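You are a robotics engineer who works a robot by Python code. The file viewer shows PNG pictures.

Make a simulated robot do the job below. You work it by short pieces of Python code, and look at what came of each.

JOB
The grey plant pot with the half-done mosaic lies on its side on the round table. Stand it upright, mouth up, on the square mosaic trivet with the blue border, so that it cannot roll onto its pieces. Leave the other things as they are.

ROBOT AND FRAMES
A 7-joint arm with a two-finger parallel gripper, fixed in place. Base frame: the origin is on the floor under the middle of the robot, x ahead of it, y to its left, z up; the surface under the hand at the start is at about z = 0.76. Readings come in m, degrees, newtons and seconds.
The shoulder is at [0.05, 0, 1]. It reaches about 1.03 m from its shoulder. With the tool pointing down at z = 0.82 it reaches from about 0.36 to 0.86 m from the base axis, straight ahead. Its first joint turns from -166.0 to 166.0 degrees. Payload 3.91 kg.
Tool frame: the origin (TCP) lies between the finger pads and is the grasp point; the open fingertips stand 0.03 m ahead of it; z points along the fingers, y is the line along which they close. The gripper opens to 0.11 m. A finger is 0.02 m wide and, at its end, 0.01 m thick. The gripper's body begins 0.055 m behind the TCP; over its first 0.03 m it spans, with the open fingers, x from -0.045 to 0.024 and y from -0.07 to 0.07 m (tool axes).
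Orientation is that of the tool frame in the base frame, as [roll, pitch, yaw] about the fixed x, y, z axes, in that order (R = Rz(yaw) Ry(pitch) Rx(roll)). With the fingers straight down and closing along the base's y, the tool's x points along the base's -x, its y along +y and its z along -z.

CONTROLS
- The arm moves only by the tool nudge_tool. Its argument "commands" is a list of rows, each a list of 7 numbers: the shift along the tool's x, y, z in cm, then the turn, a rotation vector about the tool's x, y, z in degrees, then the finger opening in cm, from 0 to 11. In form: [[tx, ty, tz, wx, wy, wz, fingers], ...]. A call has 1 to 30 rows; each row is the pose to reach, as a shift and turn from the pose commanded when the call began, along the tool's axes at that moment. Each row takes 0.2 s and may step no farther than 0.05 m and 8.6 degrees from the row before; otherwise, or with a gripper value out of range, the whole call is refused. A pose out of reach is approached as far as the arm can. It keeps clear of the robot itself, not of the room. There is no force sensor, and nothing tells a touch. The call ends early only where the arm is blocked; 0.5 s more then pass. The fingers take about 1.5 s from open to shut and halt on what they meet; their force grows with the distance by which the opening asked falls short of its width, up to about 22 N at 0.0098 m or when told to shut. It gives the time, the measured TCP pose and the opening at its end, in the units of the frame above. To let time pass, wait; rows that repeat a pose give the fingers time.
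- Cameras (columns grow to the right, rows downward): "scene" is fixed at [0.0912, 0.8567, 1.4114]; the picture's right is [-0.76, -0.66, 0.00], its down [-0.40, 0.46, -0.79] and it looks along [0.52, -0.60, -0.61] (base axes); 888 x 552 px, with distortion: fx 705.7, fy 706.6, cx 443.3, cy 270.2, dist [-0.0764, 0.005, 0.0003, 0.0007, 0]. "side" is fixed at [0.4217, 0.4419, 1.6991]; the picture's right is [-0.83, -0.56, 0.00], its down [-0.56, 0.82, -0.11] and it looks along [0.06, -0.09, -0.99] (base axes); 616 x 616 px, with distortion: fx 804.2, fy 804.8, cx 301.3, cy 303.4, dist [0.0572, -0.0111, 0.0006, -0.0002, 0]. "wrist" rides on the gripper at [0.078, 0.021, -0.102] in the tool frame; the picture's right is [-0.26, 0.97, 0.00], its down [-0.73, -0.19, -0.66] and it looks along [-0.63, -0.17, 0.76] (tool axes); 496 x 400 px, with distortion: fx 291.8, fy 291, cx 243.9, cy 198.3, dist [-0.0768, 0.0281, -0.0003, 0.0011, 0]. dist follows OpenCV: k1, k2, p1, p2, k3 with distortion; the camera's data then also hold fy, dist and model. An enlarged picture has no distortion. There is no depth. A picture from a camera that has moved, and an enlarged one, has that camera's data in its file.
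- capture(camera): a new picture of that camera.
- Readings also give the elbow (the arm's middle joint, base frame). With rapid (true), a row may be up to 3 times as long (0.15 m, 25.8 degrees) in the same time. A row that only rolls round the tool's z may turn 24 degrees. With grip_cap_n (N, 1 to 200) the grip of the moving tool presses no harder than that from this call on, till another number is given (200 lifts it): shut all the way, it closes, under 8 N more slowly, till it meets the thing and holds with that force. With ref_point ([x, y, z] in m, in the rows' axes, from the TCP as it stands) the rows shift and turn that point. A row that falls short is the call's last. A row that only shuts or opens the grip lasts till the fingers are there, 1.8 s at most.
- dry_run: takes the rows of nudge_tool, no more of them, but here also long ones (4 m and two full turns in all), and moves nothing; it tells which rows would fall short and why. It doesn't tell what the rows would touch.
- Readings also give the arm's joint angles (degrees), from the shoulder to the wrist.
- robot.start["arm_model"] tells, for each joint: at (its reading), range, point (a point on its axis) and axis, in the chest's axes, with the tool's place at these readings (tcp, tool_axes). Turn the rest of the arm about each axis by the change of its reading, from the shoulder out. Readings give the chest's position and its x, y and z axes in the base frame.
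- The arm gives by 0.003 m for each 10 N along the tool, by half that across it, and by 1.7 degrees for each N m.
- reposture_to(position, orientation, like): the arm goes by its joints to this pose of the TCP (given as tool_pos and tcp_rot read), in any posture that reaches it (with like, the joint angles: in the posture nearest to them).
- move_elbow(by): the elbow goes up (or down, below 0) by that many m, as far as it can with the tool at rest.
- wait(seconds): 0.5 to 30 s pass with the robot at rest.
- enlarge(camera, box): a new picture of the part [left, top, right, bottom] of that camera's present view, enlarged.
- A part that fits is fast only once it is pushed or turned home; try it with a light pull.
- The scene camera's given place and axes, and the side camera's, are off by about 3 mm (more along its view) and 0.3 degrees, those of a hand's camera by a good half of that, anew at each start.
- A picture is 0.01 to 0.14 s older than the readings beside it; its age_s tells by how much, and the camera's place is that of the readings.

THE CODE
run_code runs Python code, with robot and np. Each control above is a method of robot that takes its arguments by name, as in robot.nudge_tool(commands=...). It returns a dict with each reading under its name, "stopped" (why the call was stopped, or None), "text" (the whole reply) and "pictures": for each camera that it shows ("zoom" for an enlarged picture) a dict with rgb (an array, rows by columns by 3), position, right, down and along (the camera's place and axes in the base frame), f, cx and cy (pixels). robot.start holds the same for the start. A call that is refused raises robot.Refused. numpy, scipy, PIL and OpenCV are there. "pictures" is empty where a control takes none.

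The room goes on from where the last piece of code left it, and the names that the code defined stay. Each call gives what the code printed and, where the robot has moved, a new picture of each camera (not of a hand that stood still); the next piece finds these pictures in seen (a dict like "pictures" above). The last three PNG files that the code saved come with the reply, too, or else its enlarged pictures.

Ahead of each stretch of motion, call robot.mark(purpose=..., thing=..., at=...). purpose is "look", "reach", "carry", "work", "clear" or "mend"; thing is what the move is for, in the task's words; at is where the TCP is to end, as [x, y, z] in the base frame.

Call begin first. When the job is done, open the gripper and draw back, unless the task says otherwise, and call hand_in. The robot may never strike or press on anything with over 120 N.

Request:
begin()

```text
The code runs in /workdir/runs/start0.
t: 0.0
tool_pos: [0.4809, 0.2336, 1.0305]
tcp_rot: [180.0, 0.1, 180.0]
opening: 0.1099
joint angles: [-28.6, 11.7, -0.1, 108.6, 0.0, 59.7, 28.4]
elbow: [0.1609, 0.0574, 1.4012]
chest position: [-0.0008, 0.0004, 0.9993]
chest axes: [[1.0, 0.0, -0.0001], [0.0, 1.0, -0.0001], [0.0001, 0.0001, 1.0]]
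at 0 s; pictures: scene, wrist, side
```

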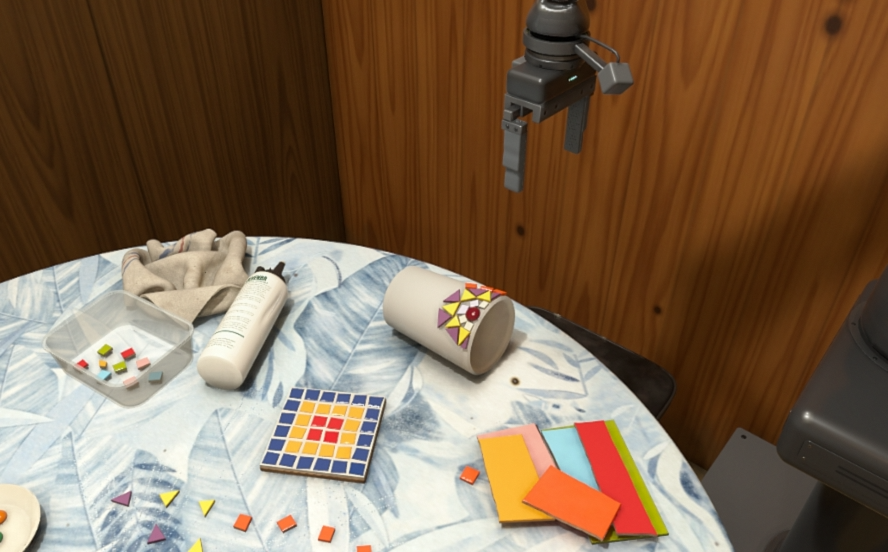

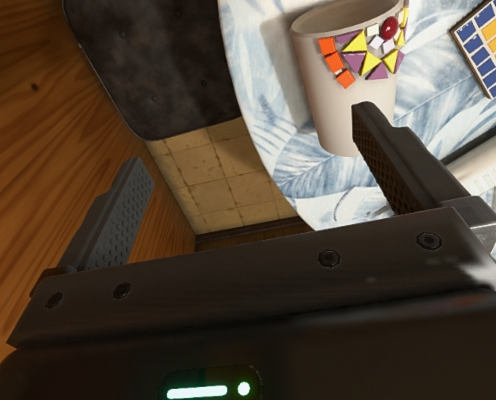

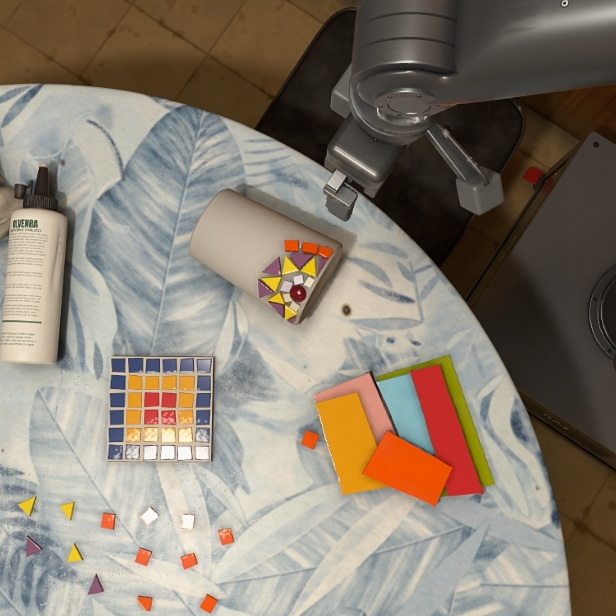

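```python
print(robot.start.keys())
for k,v in robot.start.items():
    if k!='pictures': print(k, v)
for c,p in robot.start['pictures'].items():
    print(c,{k:v for k,v in p.items() if k!='rgb'})
a=robot.enlarge(camera='side',box=[170,160,370,360])
b=robot.enlarge(camera='scene',box=[360,230,540,400])
c=robot.enlarge(camera='wrist',box=[260,0,460,170])
for r in (a,b,c):
    p=r['pictures']['zoom'];print({k:v for k,v in p.items() if k!='rgb'},p['rgb'].shape)
Z1,Z2,Z3=[r['pictures']['zoom'] for r in (a,b,c)]
```

```text
dict_keys(['stopped', 'text', 't', 'tool_pos', 'tcp_rot', 'opening', 'joint angles', 'elbow', 'chest position', 'chest axes', 'pictures', 'arm_model'])
stopped None
text t: 0.0
tool_pos: [0.4809, 0.2336, 1.0305]
tcp_rot: [180.0, 0.1, 180.0]
opening: 0.1099
joint angles: [-28.6, 11.7, -0.1, 108.6, 0.0, 59.7, 28.4]
elbow: [0.1609, 0.0574, 1.4012]
chest position: [-0.0008, 0.0004, 0.9993]
chest axes: [[1.0, 0.0, -0.0001], [0.0, 1.0, -0.0001], [0.0001, 0.0001, 1.0]]
t 0.0
tool_pos [0.4809, 0.2336, 1.0305]
tcp_rot [180.0, 0.1, 180.0]
opening 0.1099
joint angles [-28.6, 11.7, -0.1, 108.6, 0.0, 59.7, 28.4]
elbow [0.1609, 0.0574, 1.4012]
chest position [-0.0008, 0.0004, 0.9993]
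chest axes [[1.0, 0.0, -0.0001], [0.0, 1.0, -0.0001], [0.0001, 0.0001, 1.0]]
arm_model {'at': [-28.57, 11.67, -0.15, 108.65, 0.03, 59.68, 28.41], 'range': [[-164.0, 164.0], [-84.0, 118.0], [-147.0, 147.0], [2.0, 147.0], [-164.0, 164.0], [-115.0, 115.0], [-172.0, 172.0]], 'point': [[0.05, 0.0, -0.1798], [0.0499, -0.0001, 0.0002], [0.0723, 0.0121, 0.1236], [0.1586, 0.059, 0.4036], [0.2734, 0.1211, 0.3731], [0.4799, 0.2328, 0.2359], [0.4799, 0.2328, 0.1659]], 'axis': [[0.0001, 0.0001, -1.0], [-0.4782, 0.8783, 0.0], [0.1776, 0.0967, 0.9793], [-0.476, 0.8794, -0.0005], [0.7593, 0.4107, -0.5047], [-0.4758, 0.8796, 0.0], [0.0001, 0.0, -1.0]], 'slides': [False, False, False, False, False, False, False], 'tcp': [0.48, 0.2328, 0.0309], 'tool_axes': [[-1.0, -0.0001, -0.0001], [-0.0001, 1.0, 0.0], [0.0001, 0.0, -1.0]]}
scene {'position': array([0.0912, 0.8567, 1.4114]), 'right': array([-0.7552, -0.6555,  0.    ]), 'down': array([-0.4025,  0.4637, -0.7893]), 'along': array([ 0.5173, -0.5961, -0.614 ]), 'f': 705.7, 'cx': 443.3, 'cy': 270.2, 'fy': 706.6, 'dist': array([-0.0764,  0.005 ,  0.0003,  0.0007,  0.    ]), 'model': 'radial', 'age_s': 0.046}
wrist {'position': array([0.4022, 0.2527, 1.1339]), 'right': array([2.595e-01, 9.658e-01, 2.000e-04]), 'down': array([ 0.7289, -0.196 ,  0.656 ]), 'along': array([ 0.6336, -0.17  , -0.7548]), 'f': 291.8, 'cx': 243.9, 'cy': 198.3, 'fy': 291.0, 'dist': array([-0.0768,  0.0281, -0.0003,  0.0011,  0.    ]), 'model': 'radial', 'age_s': 0.044}
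side {'position': array([0.4217, 0.4419, 1.6991]), 'right': array([-0.8288, -0.5596,  0.    ]), 'down': array([-0.5563,  0.8239, -0.1084]), 'along': array([ 0.0606, -0.0898, -0.9941]), 'f': 804.2, 'cx': 301.3, 'cy': 303.4, 'fy': 804.8, 'dist': array([ 0.0572, -0.0111,  0.0006, -0.0002,  0.    ]), 'model': 'radial', 'age_s': 0.05}
{'position': array([0.4217, 0.4419, 1.6991]), 'right': array([-0.8288, -0.5596,  0.    ]), 'down': array([-0.5563,  0.8239, -0.1084]), 'along': array([ 0.0606, -0.0898, -0.9941]), 'f': 2479.6, 'cx': 404.2, 'cy': 441.3, 'age_s': 0.05} (616, 616, 3)
{'position': array([0.0912, 0.8567, 1.4114]), 'right': array([-0.7552, -0.6555,  0.    ]), 'down': array([-0.4025,  0.4637, -0.7893]), 'along': array([ 0.5173, -0.5961, -0.614 ]), 'f': 2276.9, 'cx': 422.4, 'cy': 129.6, 'age_s': 0.046} (549, 888, 3)
{'position': array([0.4022, 0.2527, 1.1339]), 'right': array([2.595e-01, 9.658e-01, 2.000e-04]), 'down': array([ 0.7289, -0.196 ,  0.656 ]), 'along': array([ 0.6336, -0.17  , -0.7548]), 'f': 637.2, 'cx': -17.4, 'cy': 456.2, 'age_s': 0.044} (394, 496, 3)
at 0 s; pictures: 002_zoom.png, 003_zoom.png, 004_zoom.png
```

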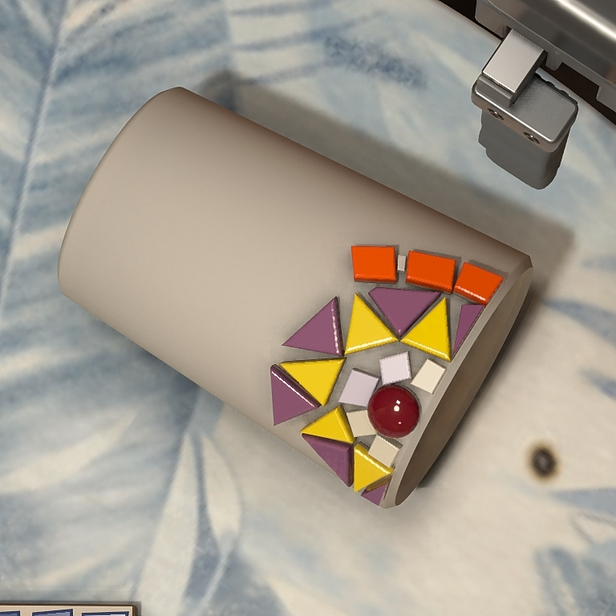

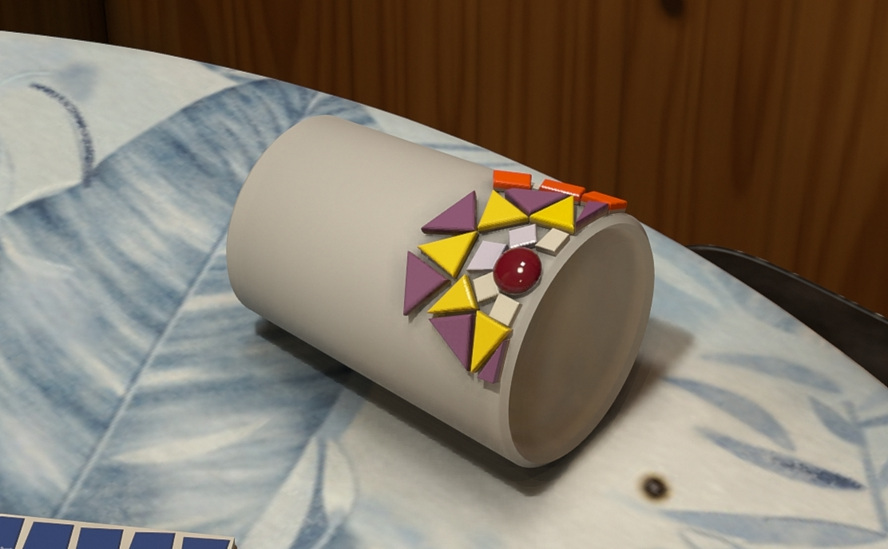

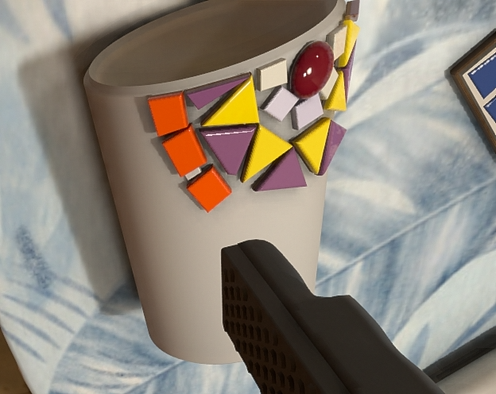

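```python
import cv2
from PIL import Image
def proj(p,X):
    X=np.atleast_2d(X)-p['position']
    x=X@p['right']/(X@p['along']); y=X@p['down']/(X@p['along'])
    if 'dist' in p:
        k1,k2,p1,p2,k3=p['dist']; r2=x*x+y*y; s=1+k1*r2+k2*r2*r2+k3*r2**3
        x,y=x*s+2*p1*x*y+p2*(r2+2*x*x), y*s+p1*(r2+2*y*y)+2*p2*x*y
    return np.c_[p['cx']+p['f']*x,p['cy']+p.get('fy',p['f'])*y]
def ray(p,u,v):
    if 'dist' in p:
        K=np.array([[p['f'],0,p['cx']],[0,p.get('fy',p['f']),p['cy']],[0,0,1]])
        x,y=cv2.undistortPoints(np.array([[[u,v]]],float),K,np.array(p['dist'],float))[0,0]
    else: x,y=(u-p['cx'])/p['f'],(v-p['cy'])/p['f']
    d=p['along']+x*p['right']+y*p['down']; return d/np.linalg.norm(d)
def onz(p,u,v,z):
    d=ray(p,u,v); return p['position']+d*(z-p['position'][2])/d[2]
def tri(*obs):
    A=np.zeros((3,3));b=np.zeros(3)
    for p,u,v in obs:
        d=ray(p,u,v);M=np.eye(3)-np.outer(d,d);A+=M;b+=M@p['position']
    X=np.linalg.solve(A,b)
    return X,[np.linalg.norm(np.cross(X-p['position'],ray(p,u,v))) for p,u,v in obs]
print('gem',tri((Z1,394,411),(Z2,517,270),(Z3,311,68)))
print('spot',tri((Z1,543,461),(Z2,655,487)))
print('orange1',tri((Z1,374,263),(Z2,512,178),(Z3,209,187)))
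T1=robot.enlarge(camera='side',box=[90,335,235,480])['pictures']['zoom']
T2=robot.enlarge(camera='scene',box=[240,375,410,495])['pictures']['zoom']
Z4=robot.enlarge(camera='scene',box=[440,275,540,385])['pictures']['zoom']
```

```text
gem (array([0.47979171, 0.35908313, 0.8563749 ]), [np.float64(0.002008418655377071), np.float64(0.0023122533301097327), np.float64(0.0010466619789718538)])
spot (array([0.42919046, 0.3316306 , 0.75322586]), [np.float64(0.002252721704156863), np.float64(0.0022527217041568765)])
orange1 (array([0.51401852, 0.3202796 , 0.85770704]), [np.float64(0.0021244874538942906), np.float64(0.0023965163080697234), np.float64(0.0009050455759029151)])
at 0 s; pictures: 005_zoom.png, 006_zoom.png, 007_zoom.png
```

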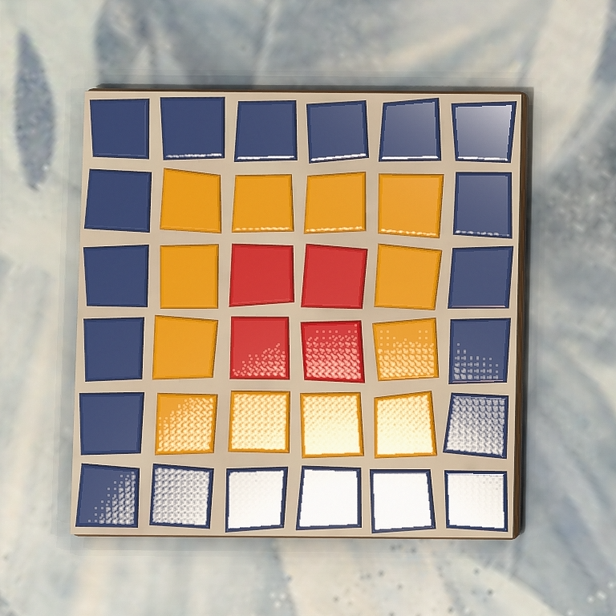

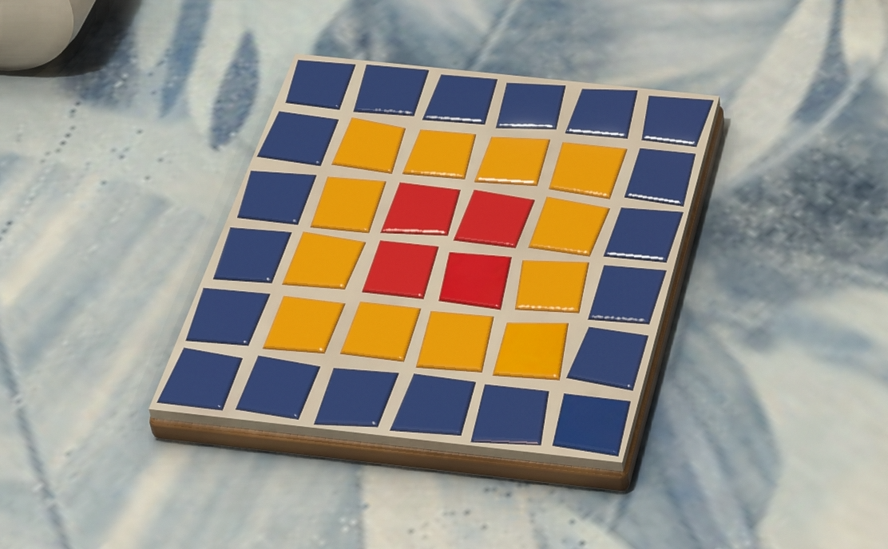

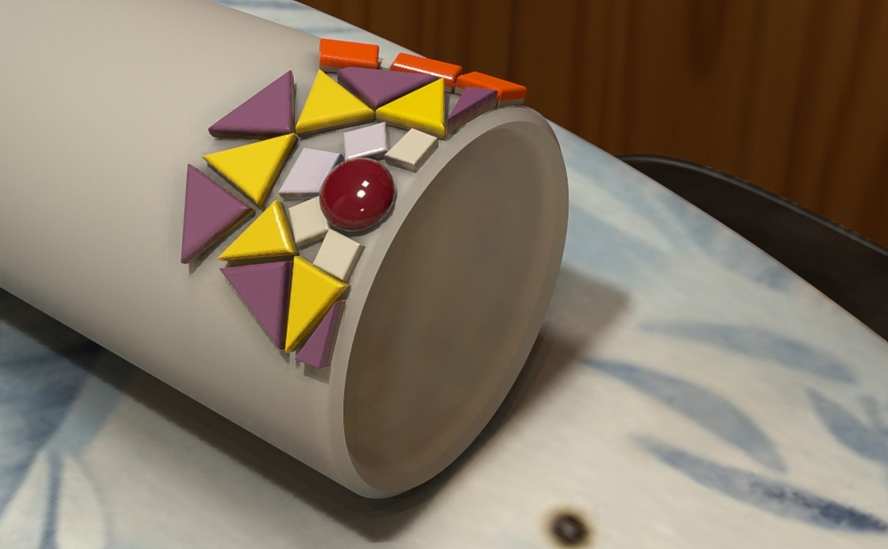

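```python
for n,(a,b) in dict(tl=((85,92),(297,57)),tr=((521,94),(719,97)),br=((512,536),(623,461)),bl=((72,534),(150,408)),c=((297,312),(450,243))).items():
    print(n,tri((T1,*a),(T2,*b)))
print('bottom corner', tri((T1,521,538),(T2,630,492)))
im=Z4['rgb'].astype(float)
im=np.clip((im-45)*2.6,0,255).astype(np.uint8)
Image.fromarray(im).save('a.png')
Z5=robot.enlarge(camera='wrist',box=[280,0,420,80])['pictures']['zoom']
Image.fromarray(np.clip((Z5['rgb'].astype(float)-45)*2.2,0,255).astype(np.uint8)).resize((992,int(Z5['rgb'].shape[0]*2))).save('b.png')
Z6=robot.enlarge(camera='side',box=[270,225,375,330])['pictures']['zoom']
Image.fromarray(Z6['rgb']).save('c.png')
```

```text
tl (array([0.62571217, 0.53090072, 0.76431778]), [np.float64(0.0022705543133601206), np.float64(0.002270554313360114)])
tr (array([0.52716554, 0.46523208, 0.76466159]), [np.float64(0.0019577705254973984), np.float64(0.001957770525497423)])
br (array([0.46181043, 0.56393913, 0.76563565]), [np.float64(0.0017871593202246198), np.float64(0.0017871593202247852)])
bl (array([0.56003941, 0.62946561, 0.76629793]), [np.float64(0.0015314580956418357), np.float64(0.001531458095641886)])
c (array([0.54363948, 0.54720665, 0.76603975]), [np.float64(0.002034165366801359), np.float64(0.0020341653668012757)])
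bottom corner (array([0.45993843, 0.5643688 , 0.75538655]), [np.float64(0.0017866175488294108), np.float64(0.0017866175488292957)])
at 0 s; pictures: a.png, b.png, c.png
```

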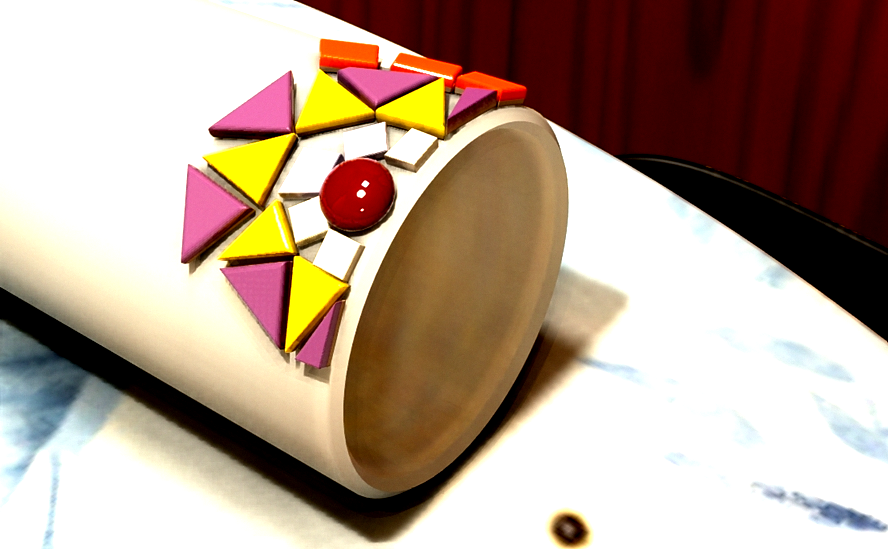

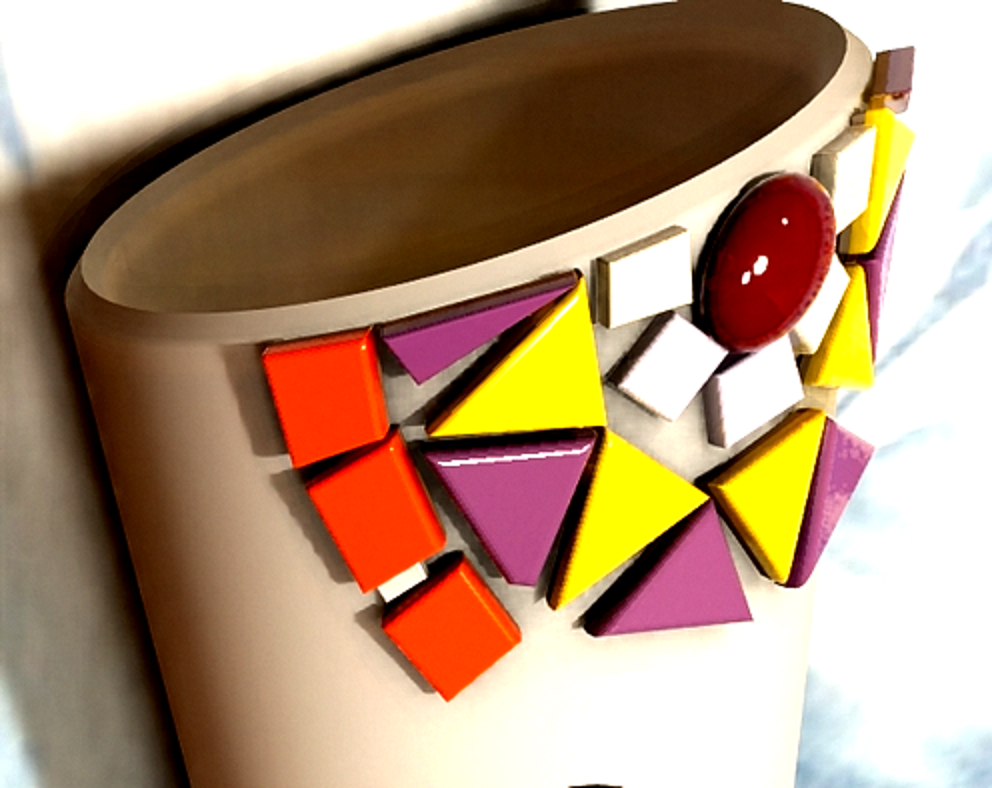

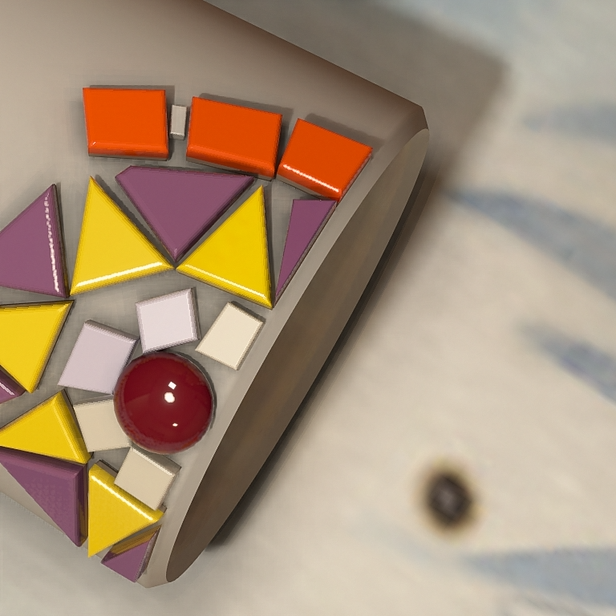

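```python
from scipy.optimize import least_squares
from scipy.spatial import ConvexHull
def potpts(q,n=120):
    x,y,z,yaw,pit,L,rm,rb=q[:8]
    a=np.array([np.cos(yaw)*np.cos(pit),np.sin(yaw)*np.cos(pit),np.sin(pit)])
    u=np.cross([0,0,1],a);u/=np.linalg.norm(u);v=np.cross(a,u)
    t=np.linspace(0,2*np.pi,n,endpoint=False)
    ring=lambda s,r: np.array([x,y,z])+s*a+r*(np.outer(np.cos(t),u)+np.outer(np.sin(t),v))
    return [ring(0,rm-0.002),ring(0.003,rm),ring(L-0.004,rb),ring(L,rb-0.003)],a
def sd(poly,pt):
    h=ConvexHull(poly);return np.max(h.equations[:,:2]@np.array(pt,float).T+h.equations[:,2:],axis=0)
obs=[(Z1,[(200,94),(300,142),(400,191),(500,241),(532,268),(70,299),(150,351),(250,417),(180,87),(140,108),(100,162),(72,220),(58,270),(397,507),(520,320),(480,400),(440,463)]),
     (Z2,[(350,120),(420,145),(480,167),(326,115),(290,129),(255,167),(233,215),(227,255),(235,295),(300,339),(400,396),(500,454),(530,467),(580,437),(625,375),(650,305),(655,260),(645,225)]),
     (Z3,[(84,78),(100,145),(125,250),(148,340),(175,358),(210,363),(320,240),(325,185),(110,44),(160,17)])]
def res(q):
    out=[]
    for i,(p,pts) in enumerate(obs):
        R,a=potpts(q);P=proj(p,np.vstack(R))
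        d=np.linalg.norm(p['position']-q[:3])
        off=q[8+2*i:10+2*i]
        out+=list(sd(P,pts)*0+sd(P+off*p['f']/d,pts)*d/p['f']*1000)
        out+=list(off*1000*(0.15 if i<2 else 0.4))
    return np.array(out)
q0=np.r_[0.47,0.335,0.805,0,0,0.13,0.048,0.043,np.zeros(6)]
s=least_squares(res,q0,x_scale=0.01)
Q=s.x;print(Q.round(4),np.degrees(Q[3:5]),res(Q).round(1))
ims=[]
for i,(p,pts) in enumerate(obs):
    im=p['rgb'].copy();R,a=potpts(Q);d=np.linalg.norm(p['position']-Q[:3])
    for r in R:
        cv2.polylines(im,[np.int32((proj(p,r)+Q[8+2*i:10+2*i]*p['f']/d)*16)],True,(0,255,0),1,cv2.LINE_AA,4)
    Image.fromarray(im).save(f'o{i}.png')
print(a, Q[:3]+a*Q[5])
```

```text
[ 4.681e-01  3.330e-01  8.139e-01  5.270e-02 -7.870e-02  1.465e-01
  5.230e-02  4.460e-02 -6.000e-04  3.000e-04  2.500e-03  4.000e-03
 -3.000e-04 -3.000e-04] [ 3.01977687 -4.51123351] [-0.5  0.1  0.4  0.3 -1.3  0.2 -0.3 -0.6  0.3  0.6  0.3 -0.2  0.5 -0.3
  0.3  1.   1.  -0.1  0.   0.5 -0.3 -1.2  0.3 -0.1 -0.7 -0.6 -0.3  0.4
 -0.3 -0.   0.6  0.9 -1.5 -1.  -0.5  0.6  1.4  0.4  0.6  0.4 -0.3  0.1
  0.6  0.1 -0.7  0.8 -0.2 -0.1 -0.2 -0.1 -0.1]
[ 0.99551764  0.05251744 -0.07865455] [0.61388862 0.34072549 0.80236549]
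at 0 s; pictures: o0.png, o1.png, o2.png
```

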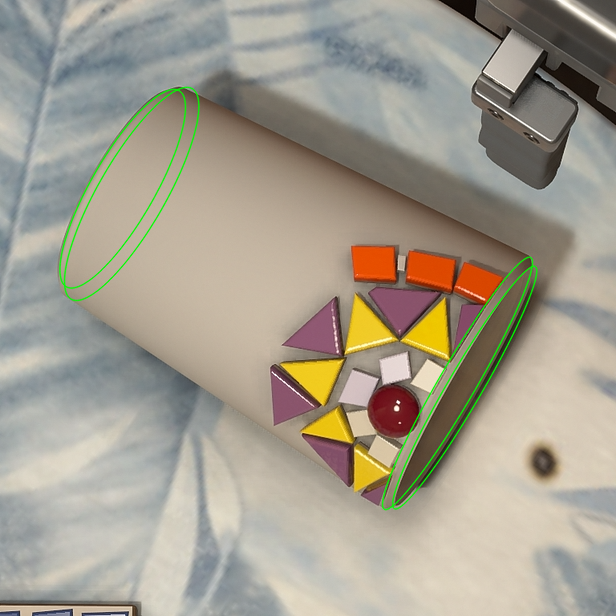

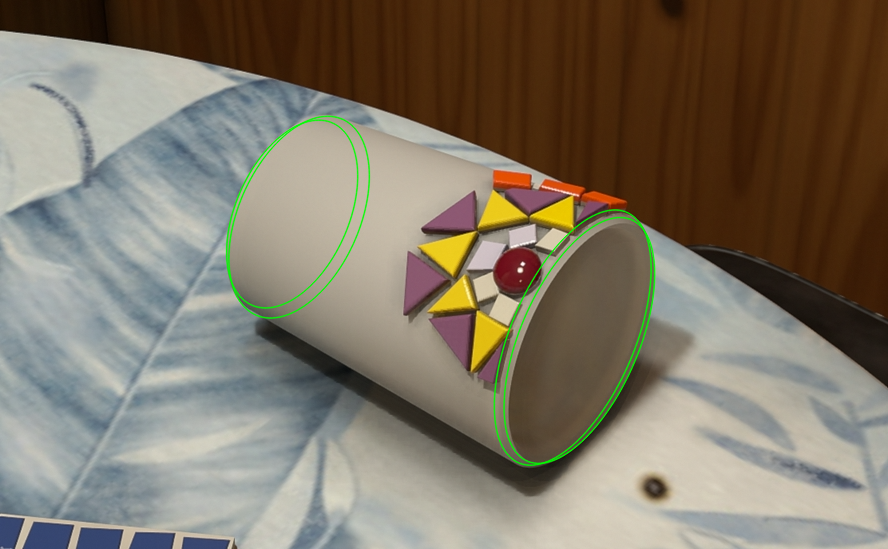

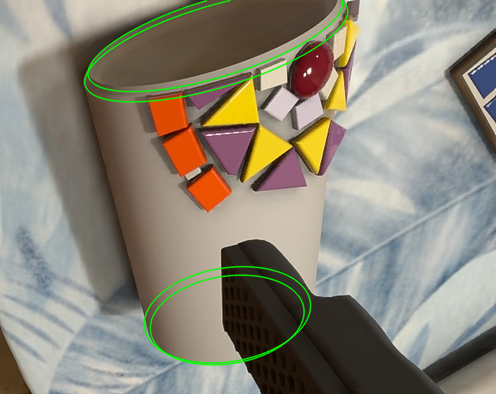

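```python
from scipy.spatial.transform import Rotation as Rot, Slerp
def RR(r): return Rot.from_euler('xyz',r['tcp_rot'],degrees=True).as_matrix()
st=robot.start
G1=robot.enlarge(camera='scene',box=[480,90,620,205])['pictures']['zoom']
G2=robot.enlarge(camera='side',box=[300,130,403,233])['pictures']['zoom']
def drawfing(p,r,name):
    im=p['rgb'].copy();R=RR(r);t=np.array(r['tool_pos']);o=r['opening']/2
    for sg in (1,-1):
        for z in (0.03,-0.03):
            P=np.array([[-.01,sg*o,z],[.01,sg*o,z],[.01,sg*(o+.01),z],[-.01,sg*(o+.01),z]])@R.T+t
            cv2.polylines(im,[np.int32(proj(p,P)*16)],True,(0,255,0),1,cv2.LINE_AA,4)
    Image.fromarray(im).save(name)
drawfing(G1,st,'g1.png');drawfing(G2,st,'g2.png')
W=robot.enlarge(camera='wrist',box=[0,0,496,400])['pictures']['zoom']
drawfing(W,st,'g3.png')
```

```text
at 0 s; pictures: g1.png, g2.png, g3.png
```

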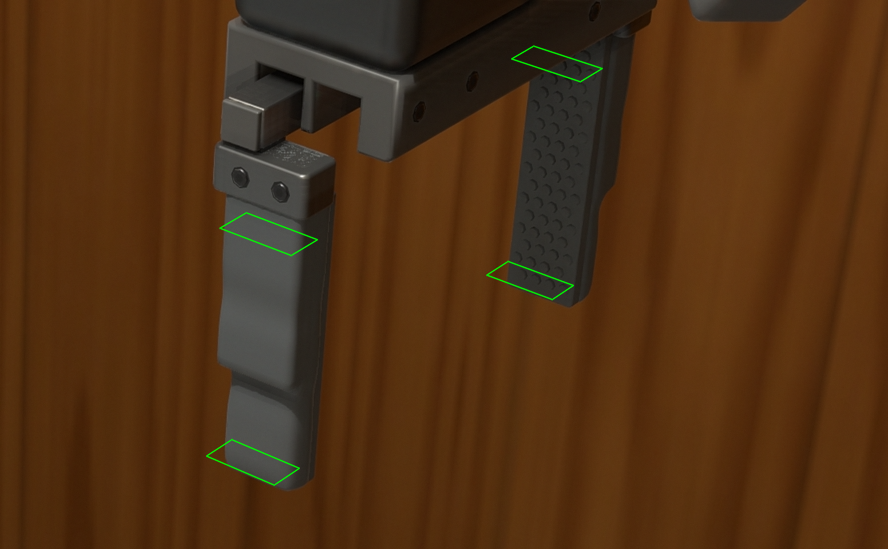

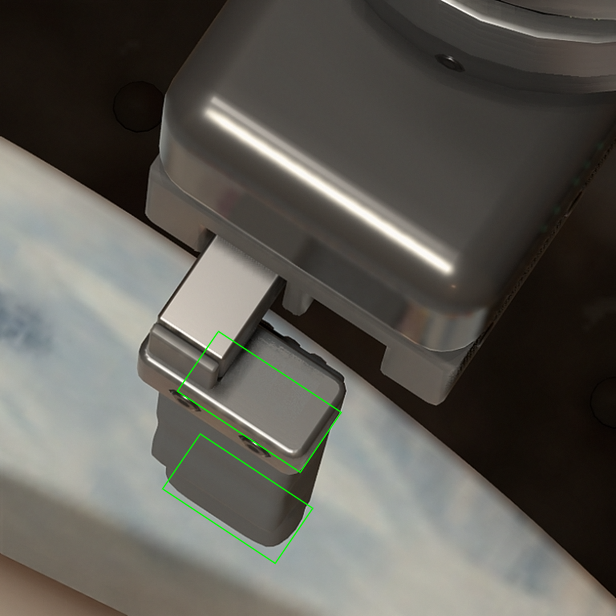

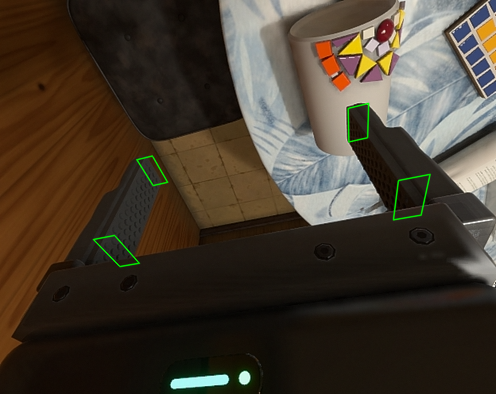

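```python
def res2(q):
    r=list(res(q))
    r.append((q[4]+np.arctan((q[6]-q[7])/(q[5]-0.007)))*300)
    r+=list(q[8:10]*1000*0.7)
    return np.array(r)
Q=least_squares(res2,Q,x_scale=0.01).x
print(Q.round(4),np.degrees(Q[3:5]),'table z',Q[2]-Q[6], np.abs(res2(Q)).max())
_,A=potpts(Q)
def cur():
    return state['p'],state['R']
state=dict(p=np.array(st['tool_pos']),R=Rot.from_euler('xyz',[180,0,180],degrees=True).as_matrix())
def rows_for(poses,p0=None,R0=None):
    if p0 is None: p0,R0=cur()
    return [[*(R0.T@(p-p0)*100),*Rot.from_matrix(R0.T@R).as_rotvec(degrees=True),g] for p,R,g in poses]
def grasp_pose(M,A,s=0.079,th=15,h=0.016):
    y=np.cross([0,0,1],A);y/=np.linalg.norm(y)
    n=np.cross(y,A)  # down, across the axis
    t=np.radians(th);z=n*np.cos(t)+A*np.sin(t);x=np.cross(y,z)
    C=M+s*A
    return C-h*z,np.c_[x,y,z],C
Pg,Rg,C=grasp_pose(Q[:3],A);print(Pg,Rot.from_matrix(Rg).as_euler('xyz',degrees=True),C)
TRI=np.array([0.5435,0.548,0.768])
def place_pose(phi,th=15,h=0.016,s=0.079,L=0.146,dz=0):
    t=np.radians(th);f=np.radians(phi);d=np.array([np.cos(f),np.sin(f),0])
    z=d*np.cos(t)-np.array([0,0,1])*np.sin(t);x=d*np.sin(t)+np.array([0,0,1])*np.cos(t)
    return TRI+[0,0,L-s+dz]-h*z,np.c_[x,np.cross(z,x),z]
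for phi in (70,90,105,120,135):
    Pp,Rp=place_pose(phi)
    sl=Slerp([0,1],Rot.from_matrix([Rg,Rp]))
    poses=[(Pg-0.09*Rg[:,2],Rg,11),(Pg,Rg,11),(Pg+[0,0,.06],Rg,11)]+[(Pg+(Pp-Pg)*u+[0,0,.07],sl(u).as_matrix(),11) for u in (.25,.5,.75,1)]+[(Pp,Rp,11),(Pp-0.09*Rp[:,2],Rp,11)]
    r=robot.dry_run(commands=[list(map(float,x)) for x in rows_for(poses)])
    print(phi,np.degrees(Rot.from_matrix(Rg.T@Rp).magnitude()),r['text'])
```

```text
[ 4.680e-01  3.330e-01  8.138e-01  5.880e-02 -5.850e-02  1.469e-01
  5.210e-02  4.420e-02 -0.000e+00  2.000e-04  3.000e-03  4.900e-03
 -1.100e-03 -1.000e-03] [ 3.36800584 -3.34946158] table z 0.7616445259811643 1.6754964158634462
[0.54347644 0.33746588 0.82481235] [-180.           11.65053842 -176.63199416] [0.54670193 0.3376557  0.80914199]
70 132.89771328425533 every row is in reach
90 120.12431084679875 every row is in reach
105 111.3512572684342 every row is in reach
120 103.50693086846945 every row is in reach
135 96.84638578110993 every row is in reach
at 0 s; pictures: scene, wrist, side
```

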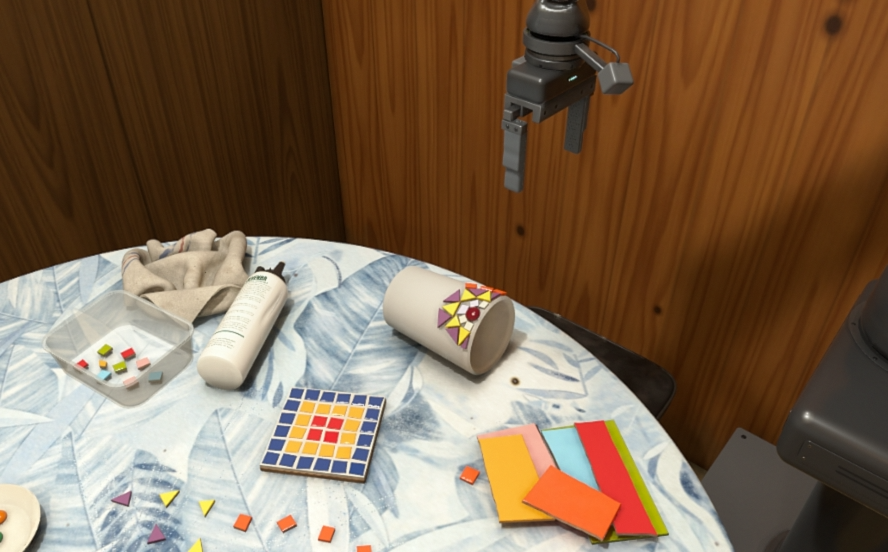

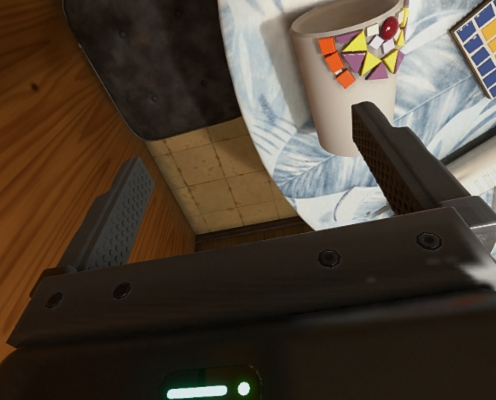

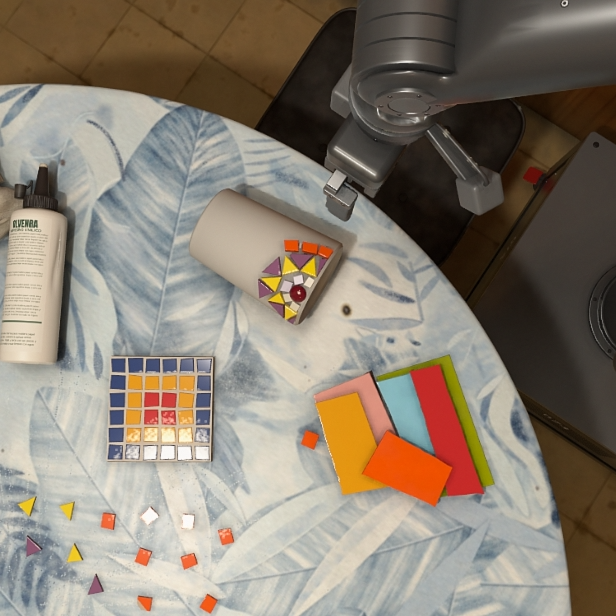

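```python
am=st['arm_model'];CH=np.array([0,0,1.0])
def fk(q):
    R=np.eye(3);t=np.zeros(3);pts=[];axs=[]
    for i in range(7):
        p=np.array(am['point'][i]);a=np.array(am['axis'][i]);a=a/np.linalg.norm(a)
        pts.append(R@p+t+CH);axs.append(R@a)
        Ri=Rot.from_rotvec(a*np.radians(q[i]-am['at'][i])).as_matrix()
        t=t+R@(p-Ri@p);R=R@Ri
    return R@np.array(am['tcp'])+t+CH,R@np.array(am['tool_axes']).T,np.array(pts),np.array(axs)
def ik(q,P,Rt):
    q=np.array(q,float)
    for _ in range(200):
        p,R,pts,axs=fk(q);e=np.r_[P-p,Rot.from_matrix(Rt@R.T).as_rotvec()]
        if np.linalg.norm(e)<1e-4:break
        J=np.vstack([np.cross(axs,p-pts).T,axs.T]);dq=np.linalg.pinv(J)@e
        q+=np.degrees(dq*min(1,0.05/np.abs(dq).max()))
    return q
qg=ik(am['at'],Pg,Rg);print(qg.round(0))
for phi in (70,90,105,120):
    Pp,Rp=place_pose(phi);sl=Slerp([0,1],Rot.from_matrix([Rg,Rp]));q=qg
    for u in np.linspace(0,1,11): q=ik(q,Pg+(Pp-Pg)*u+[0,0,.07],sl(u).as_matrix())
    q=ik(q,Pp,Rp);pts=fk(q)[2];print(phi,q.round(0),pts[3].round(2),pts[5].round(3))
    q=ik(q,Pp-0.1*Rp[:,2],Rp);print('   back',q.round(0))
```

```text
[-39.  37.  -3. 105.  -9.  29.  41.]
70 [-10.  58.  38. 106. 145.  39. -15.] [0.41 0.09 1.19] [0.47  0.347 0.892]
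   back [ -0.  50.  39. 121. 141.  44. -14.]
90 [-4. 64. 42. 96. 95. 33. 19.] [0.44 0.06 1.16] [0.543 0.335 0.892]
   back [  6.  56.  41. 107.  90.  38.  21.]
105 [-11.  63.  33.  86.  72.  48.  41.] [0.43 0.09 1.16] [0.599 0.342 0.892]
   back [-3. 58. 30. 91. 68. 55. 41.]
120 [-16.  67.  27.  72.  59.  65.  51.] [0.43 0.13 1.13] [0.65  0.363 0.892]
   back [-10.  64.  24.  72.  56.  72.  52.]
at 0 s; pictures: none, as the robot has not moved
```

```python
def bez(ps,u):
    ps=[np.array(p,float) for p in ps]
    while len(ps)>1: ps=[(1-u)*a+u*b for a,b in zip(ps,ps[1:])]
    return ps[0]
def ease(n): return (1-np.cos(np.pi*np.arange(1,n+1)/n))/2
def chk(poses):
    p0,R0=cur();ds=[];da=[]
    for p,R,g in poses:
        ds.append(np.linalg.norm(p-p0));da.append(np.degrees(Rot.from_matrix(R0.T@R).magnitude()));p0,R0=p,R
    print('rows',len(poses),'max step',round(max(ds),4),round(max(da),2))
def go(poses,**kw):
    chk(poses)
    r=robot.nudge_tool(commands=[list(map(float,x)) for x in rows_for(poses)],**kw)
    state['p'],state['R']=poses[-1][0].copy(),poses[-1][1].copy()
    print(r['text']);print('err',(np.array(r['tool_pos'])-state['p']).round(4),Rot.from_matrix(RR(r)@state['R'].T).as_rotvec(degrees=True).round(2))
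    return r
p0,R0=cur();Ppre=Pg-0.075*Rg[:,2]
sl=Slerp([0,1],Rot.from_matrix([R0,Rg]))
poses=[(bez([p0,Ppre-0.07*Rg[:,2],Ppre],u),sl(u).as_matrix(),11) for u in ease(9)]
robot.mark(purpose='reach',thing='grey plant pot',at=Pg.tolist())
r1=go(poses)
```

```text
rows 9 max step 0.0321 2.11
t: 2.4
tool_pos: [0.528, 0.3353, 0.8975]
tcp_rot: [-179.9, 11.4, -176.8]
opening: 0.1099
joint angles: [-38.1, 28.6, -1.0, 105.7, -9.9, 36.7, 41.5]
elbow: [0.239, 0.1452, 1.3496]
joints allow a turn about the tool's z of: [190.0, -250.0]
chest position: [-0.0008, 0.0004, 0.9993]
chest axes: [[1.0, 0.0, -0.0001], [0.0, 1.0, -0.0001], [0.0001, 0.0001, 1.0]]
err [-0.0004 -0.0013 -0.0008] [-0.11  0.24 -0.19]
at 2 s; pictures: scene, wrist, side
```

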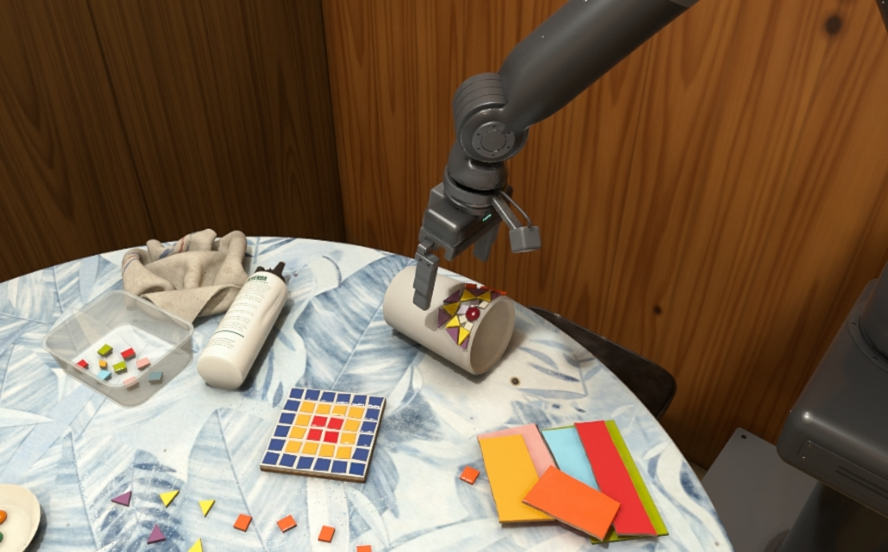

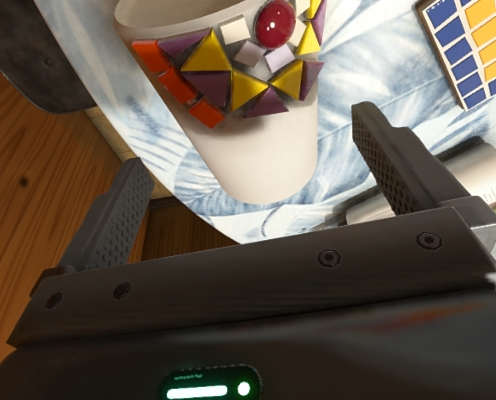

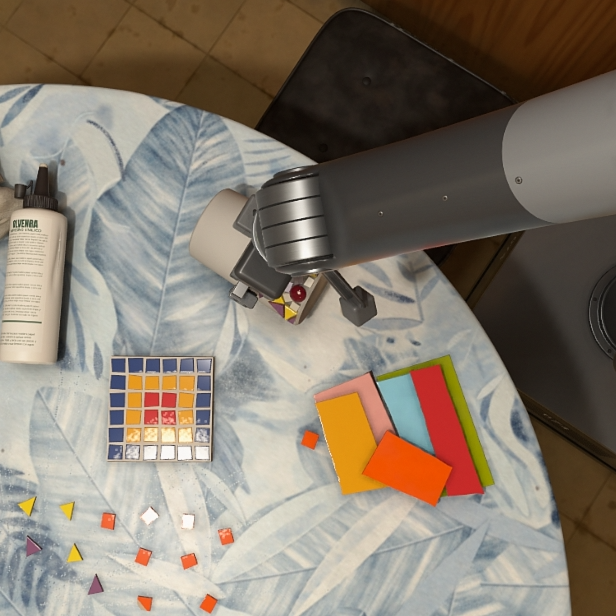

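```python
W1=robot.enlarge(camera='wrist',box=[100,0,380,226])['pictures']['zoom']
def overlay(p,Q,name,scale=2,off=(0,0)):
    im=cv2.resize(p['rgb'],None,fx=scale,fy=scale,interpolation=cv2.INTER_CUBIC);R,a=potpts(Q)
    P=(proj(p,np.vstack(R))+off+0.5)*scale-0.5;h=ConvexHull(P)
    cv2.polylines(im,[np.int32(P[h.vertices]*16),np.int32(P[:120]*16)],True,(0,255,0),1,cv2.LINE_AA,4)
    Image.fromarray(im).save(name)
overlay(W1,Q,'w1.png')
Image.fromarray(cv2.resize(W1['rgb'],None,fx=2,fy=2,interpolation=cv2.INTER_CUBIC)).save('w1raw.png')
S1=robot.enlarge(camera='scene',box=[360,170,560,390])['pictures']['zoom']
drawfing(S1,r1,'s1.png')
```

```text
at 2 s; pictures: w1.png, w1raw.png, s1.png
```

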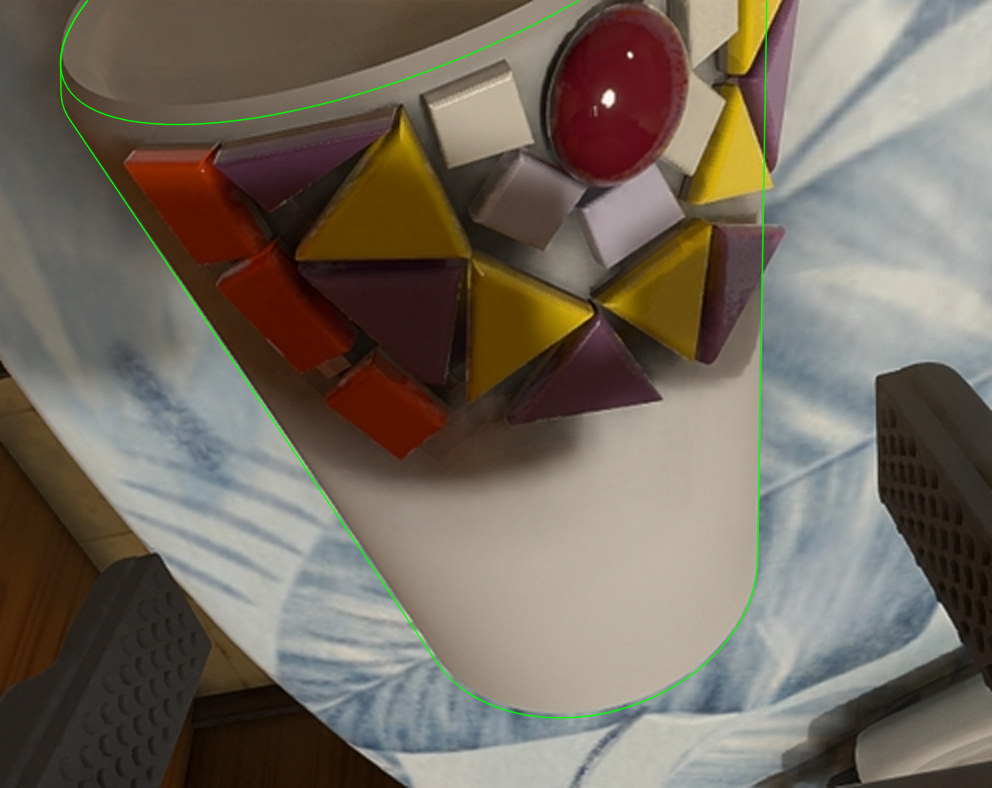

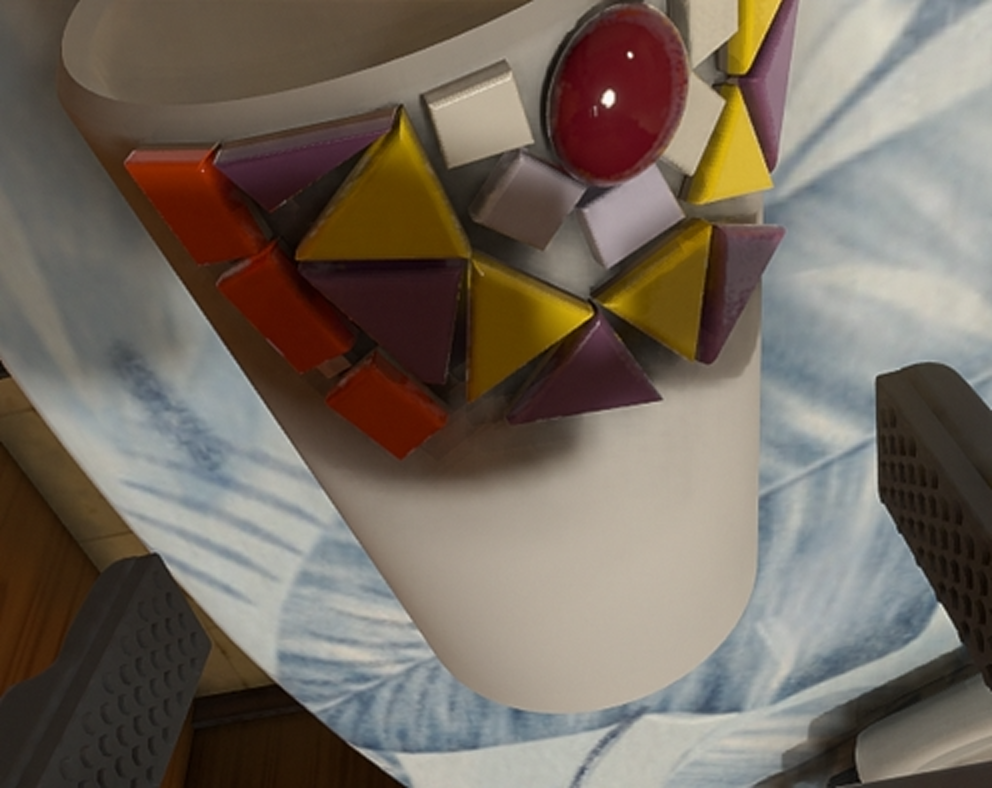

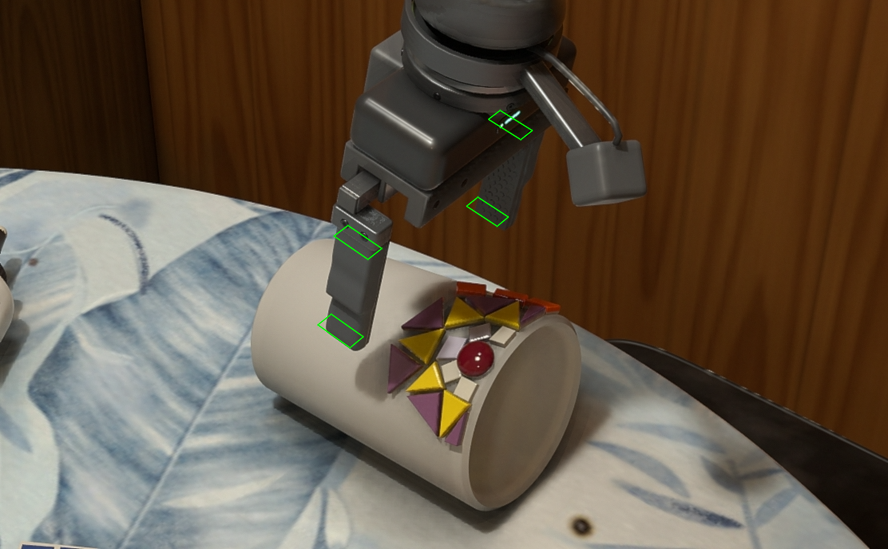

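```python
Pg2=Pg+np.array([0,0.0005,0])
p0,R0=cur()
poses=[(p0+(Pg2-p0)*u,Rg,11) for u in ease(7)]
poses+=[(Pg2,Rg,0)]
r2=go(poses)
S2=robot.enlarge(camera='scene',box=[370,220,550,390])['pictures']['zoom']
```

```text
rows 8 max step 0.0167 0.0
t: 5.6
tool_pos: [0.5433, 0.3365, 0.8252]
tcp_rot: [179.8, 11.6, -176.6]
opening: 0.0964
joint angles: [-37.8, 36.5, -1.7, 104.9, -10.5, 29.1, 41.9]
elbow: [0.2734, 0.1724, 1.3151]
joints allow a turn about the tool's z of: [190.0, -260.0]
chest position: [-0.0009, 0.0004, 0.9993]
chest axes: [[1.0, 0.0, 0.0], [0.0, 1.0, -0.0001], [0.0, 0.0001, 1.0]]
err [-0.0002 -0.0015  0.0004] [0.19 0.06 0.07]
at 6 s; pictures: scene, wrist, side, 024_zoom.png
```

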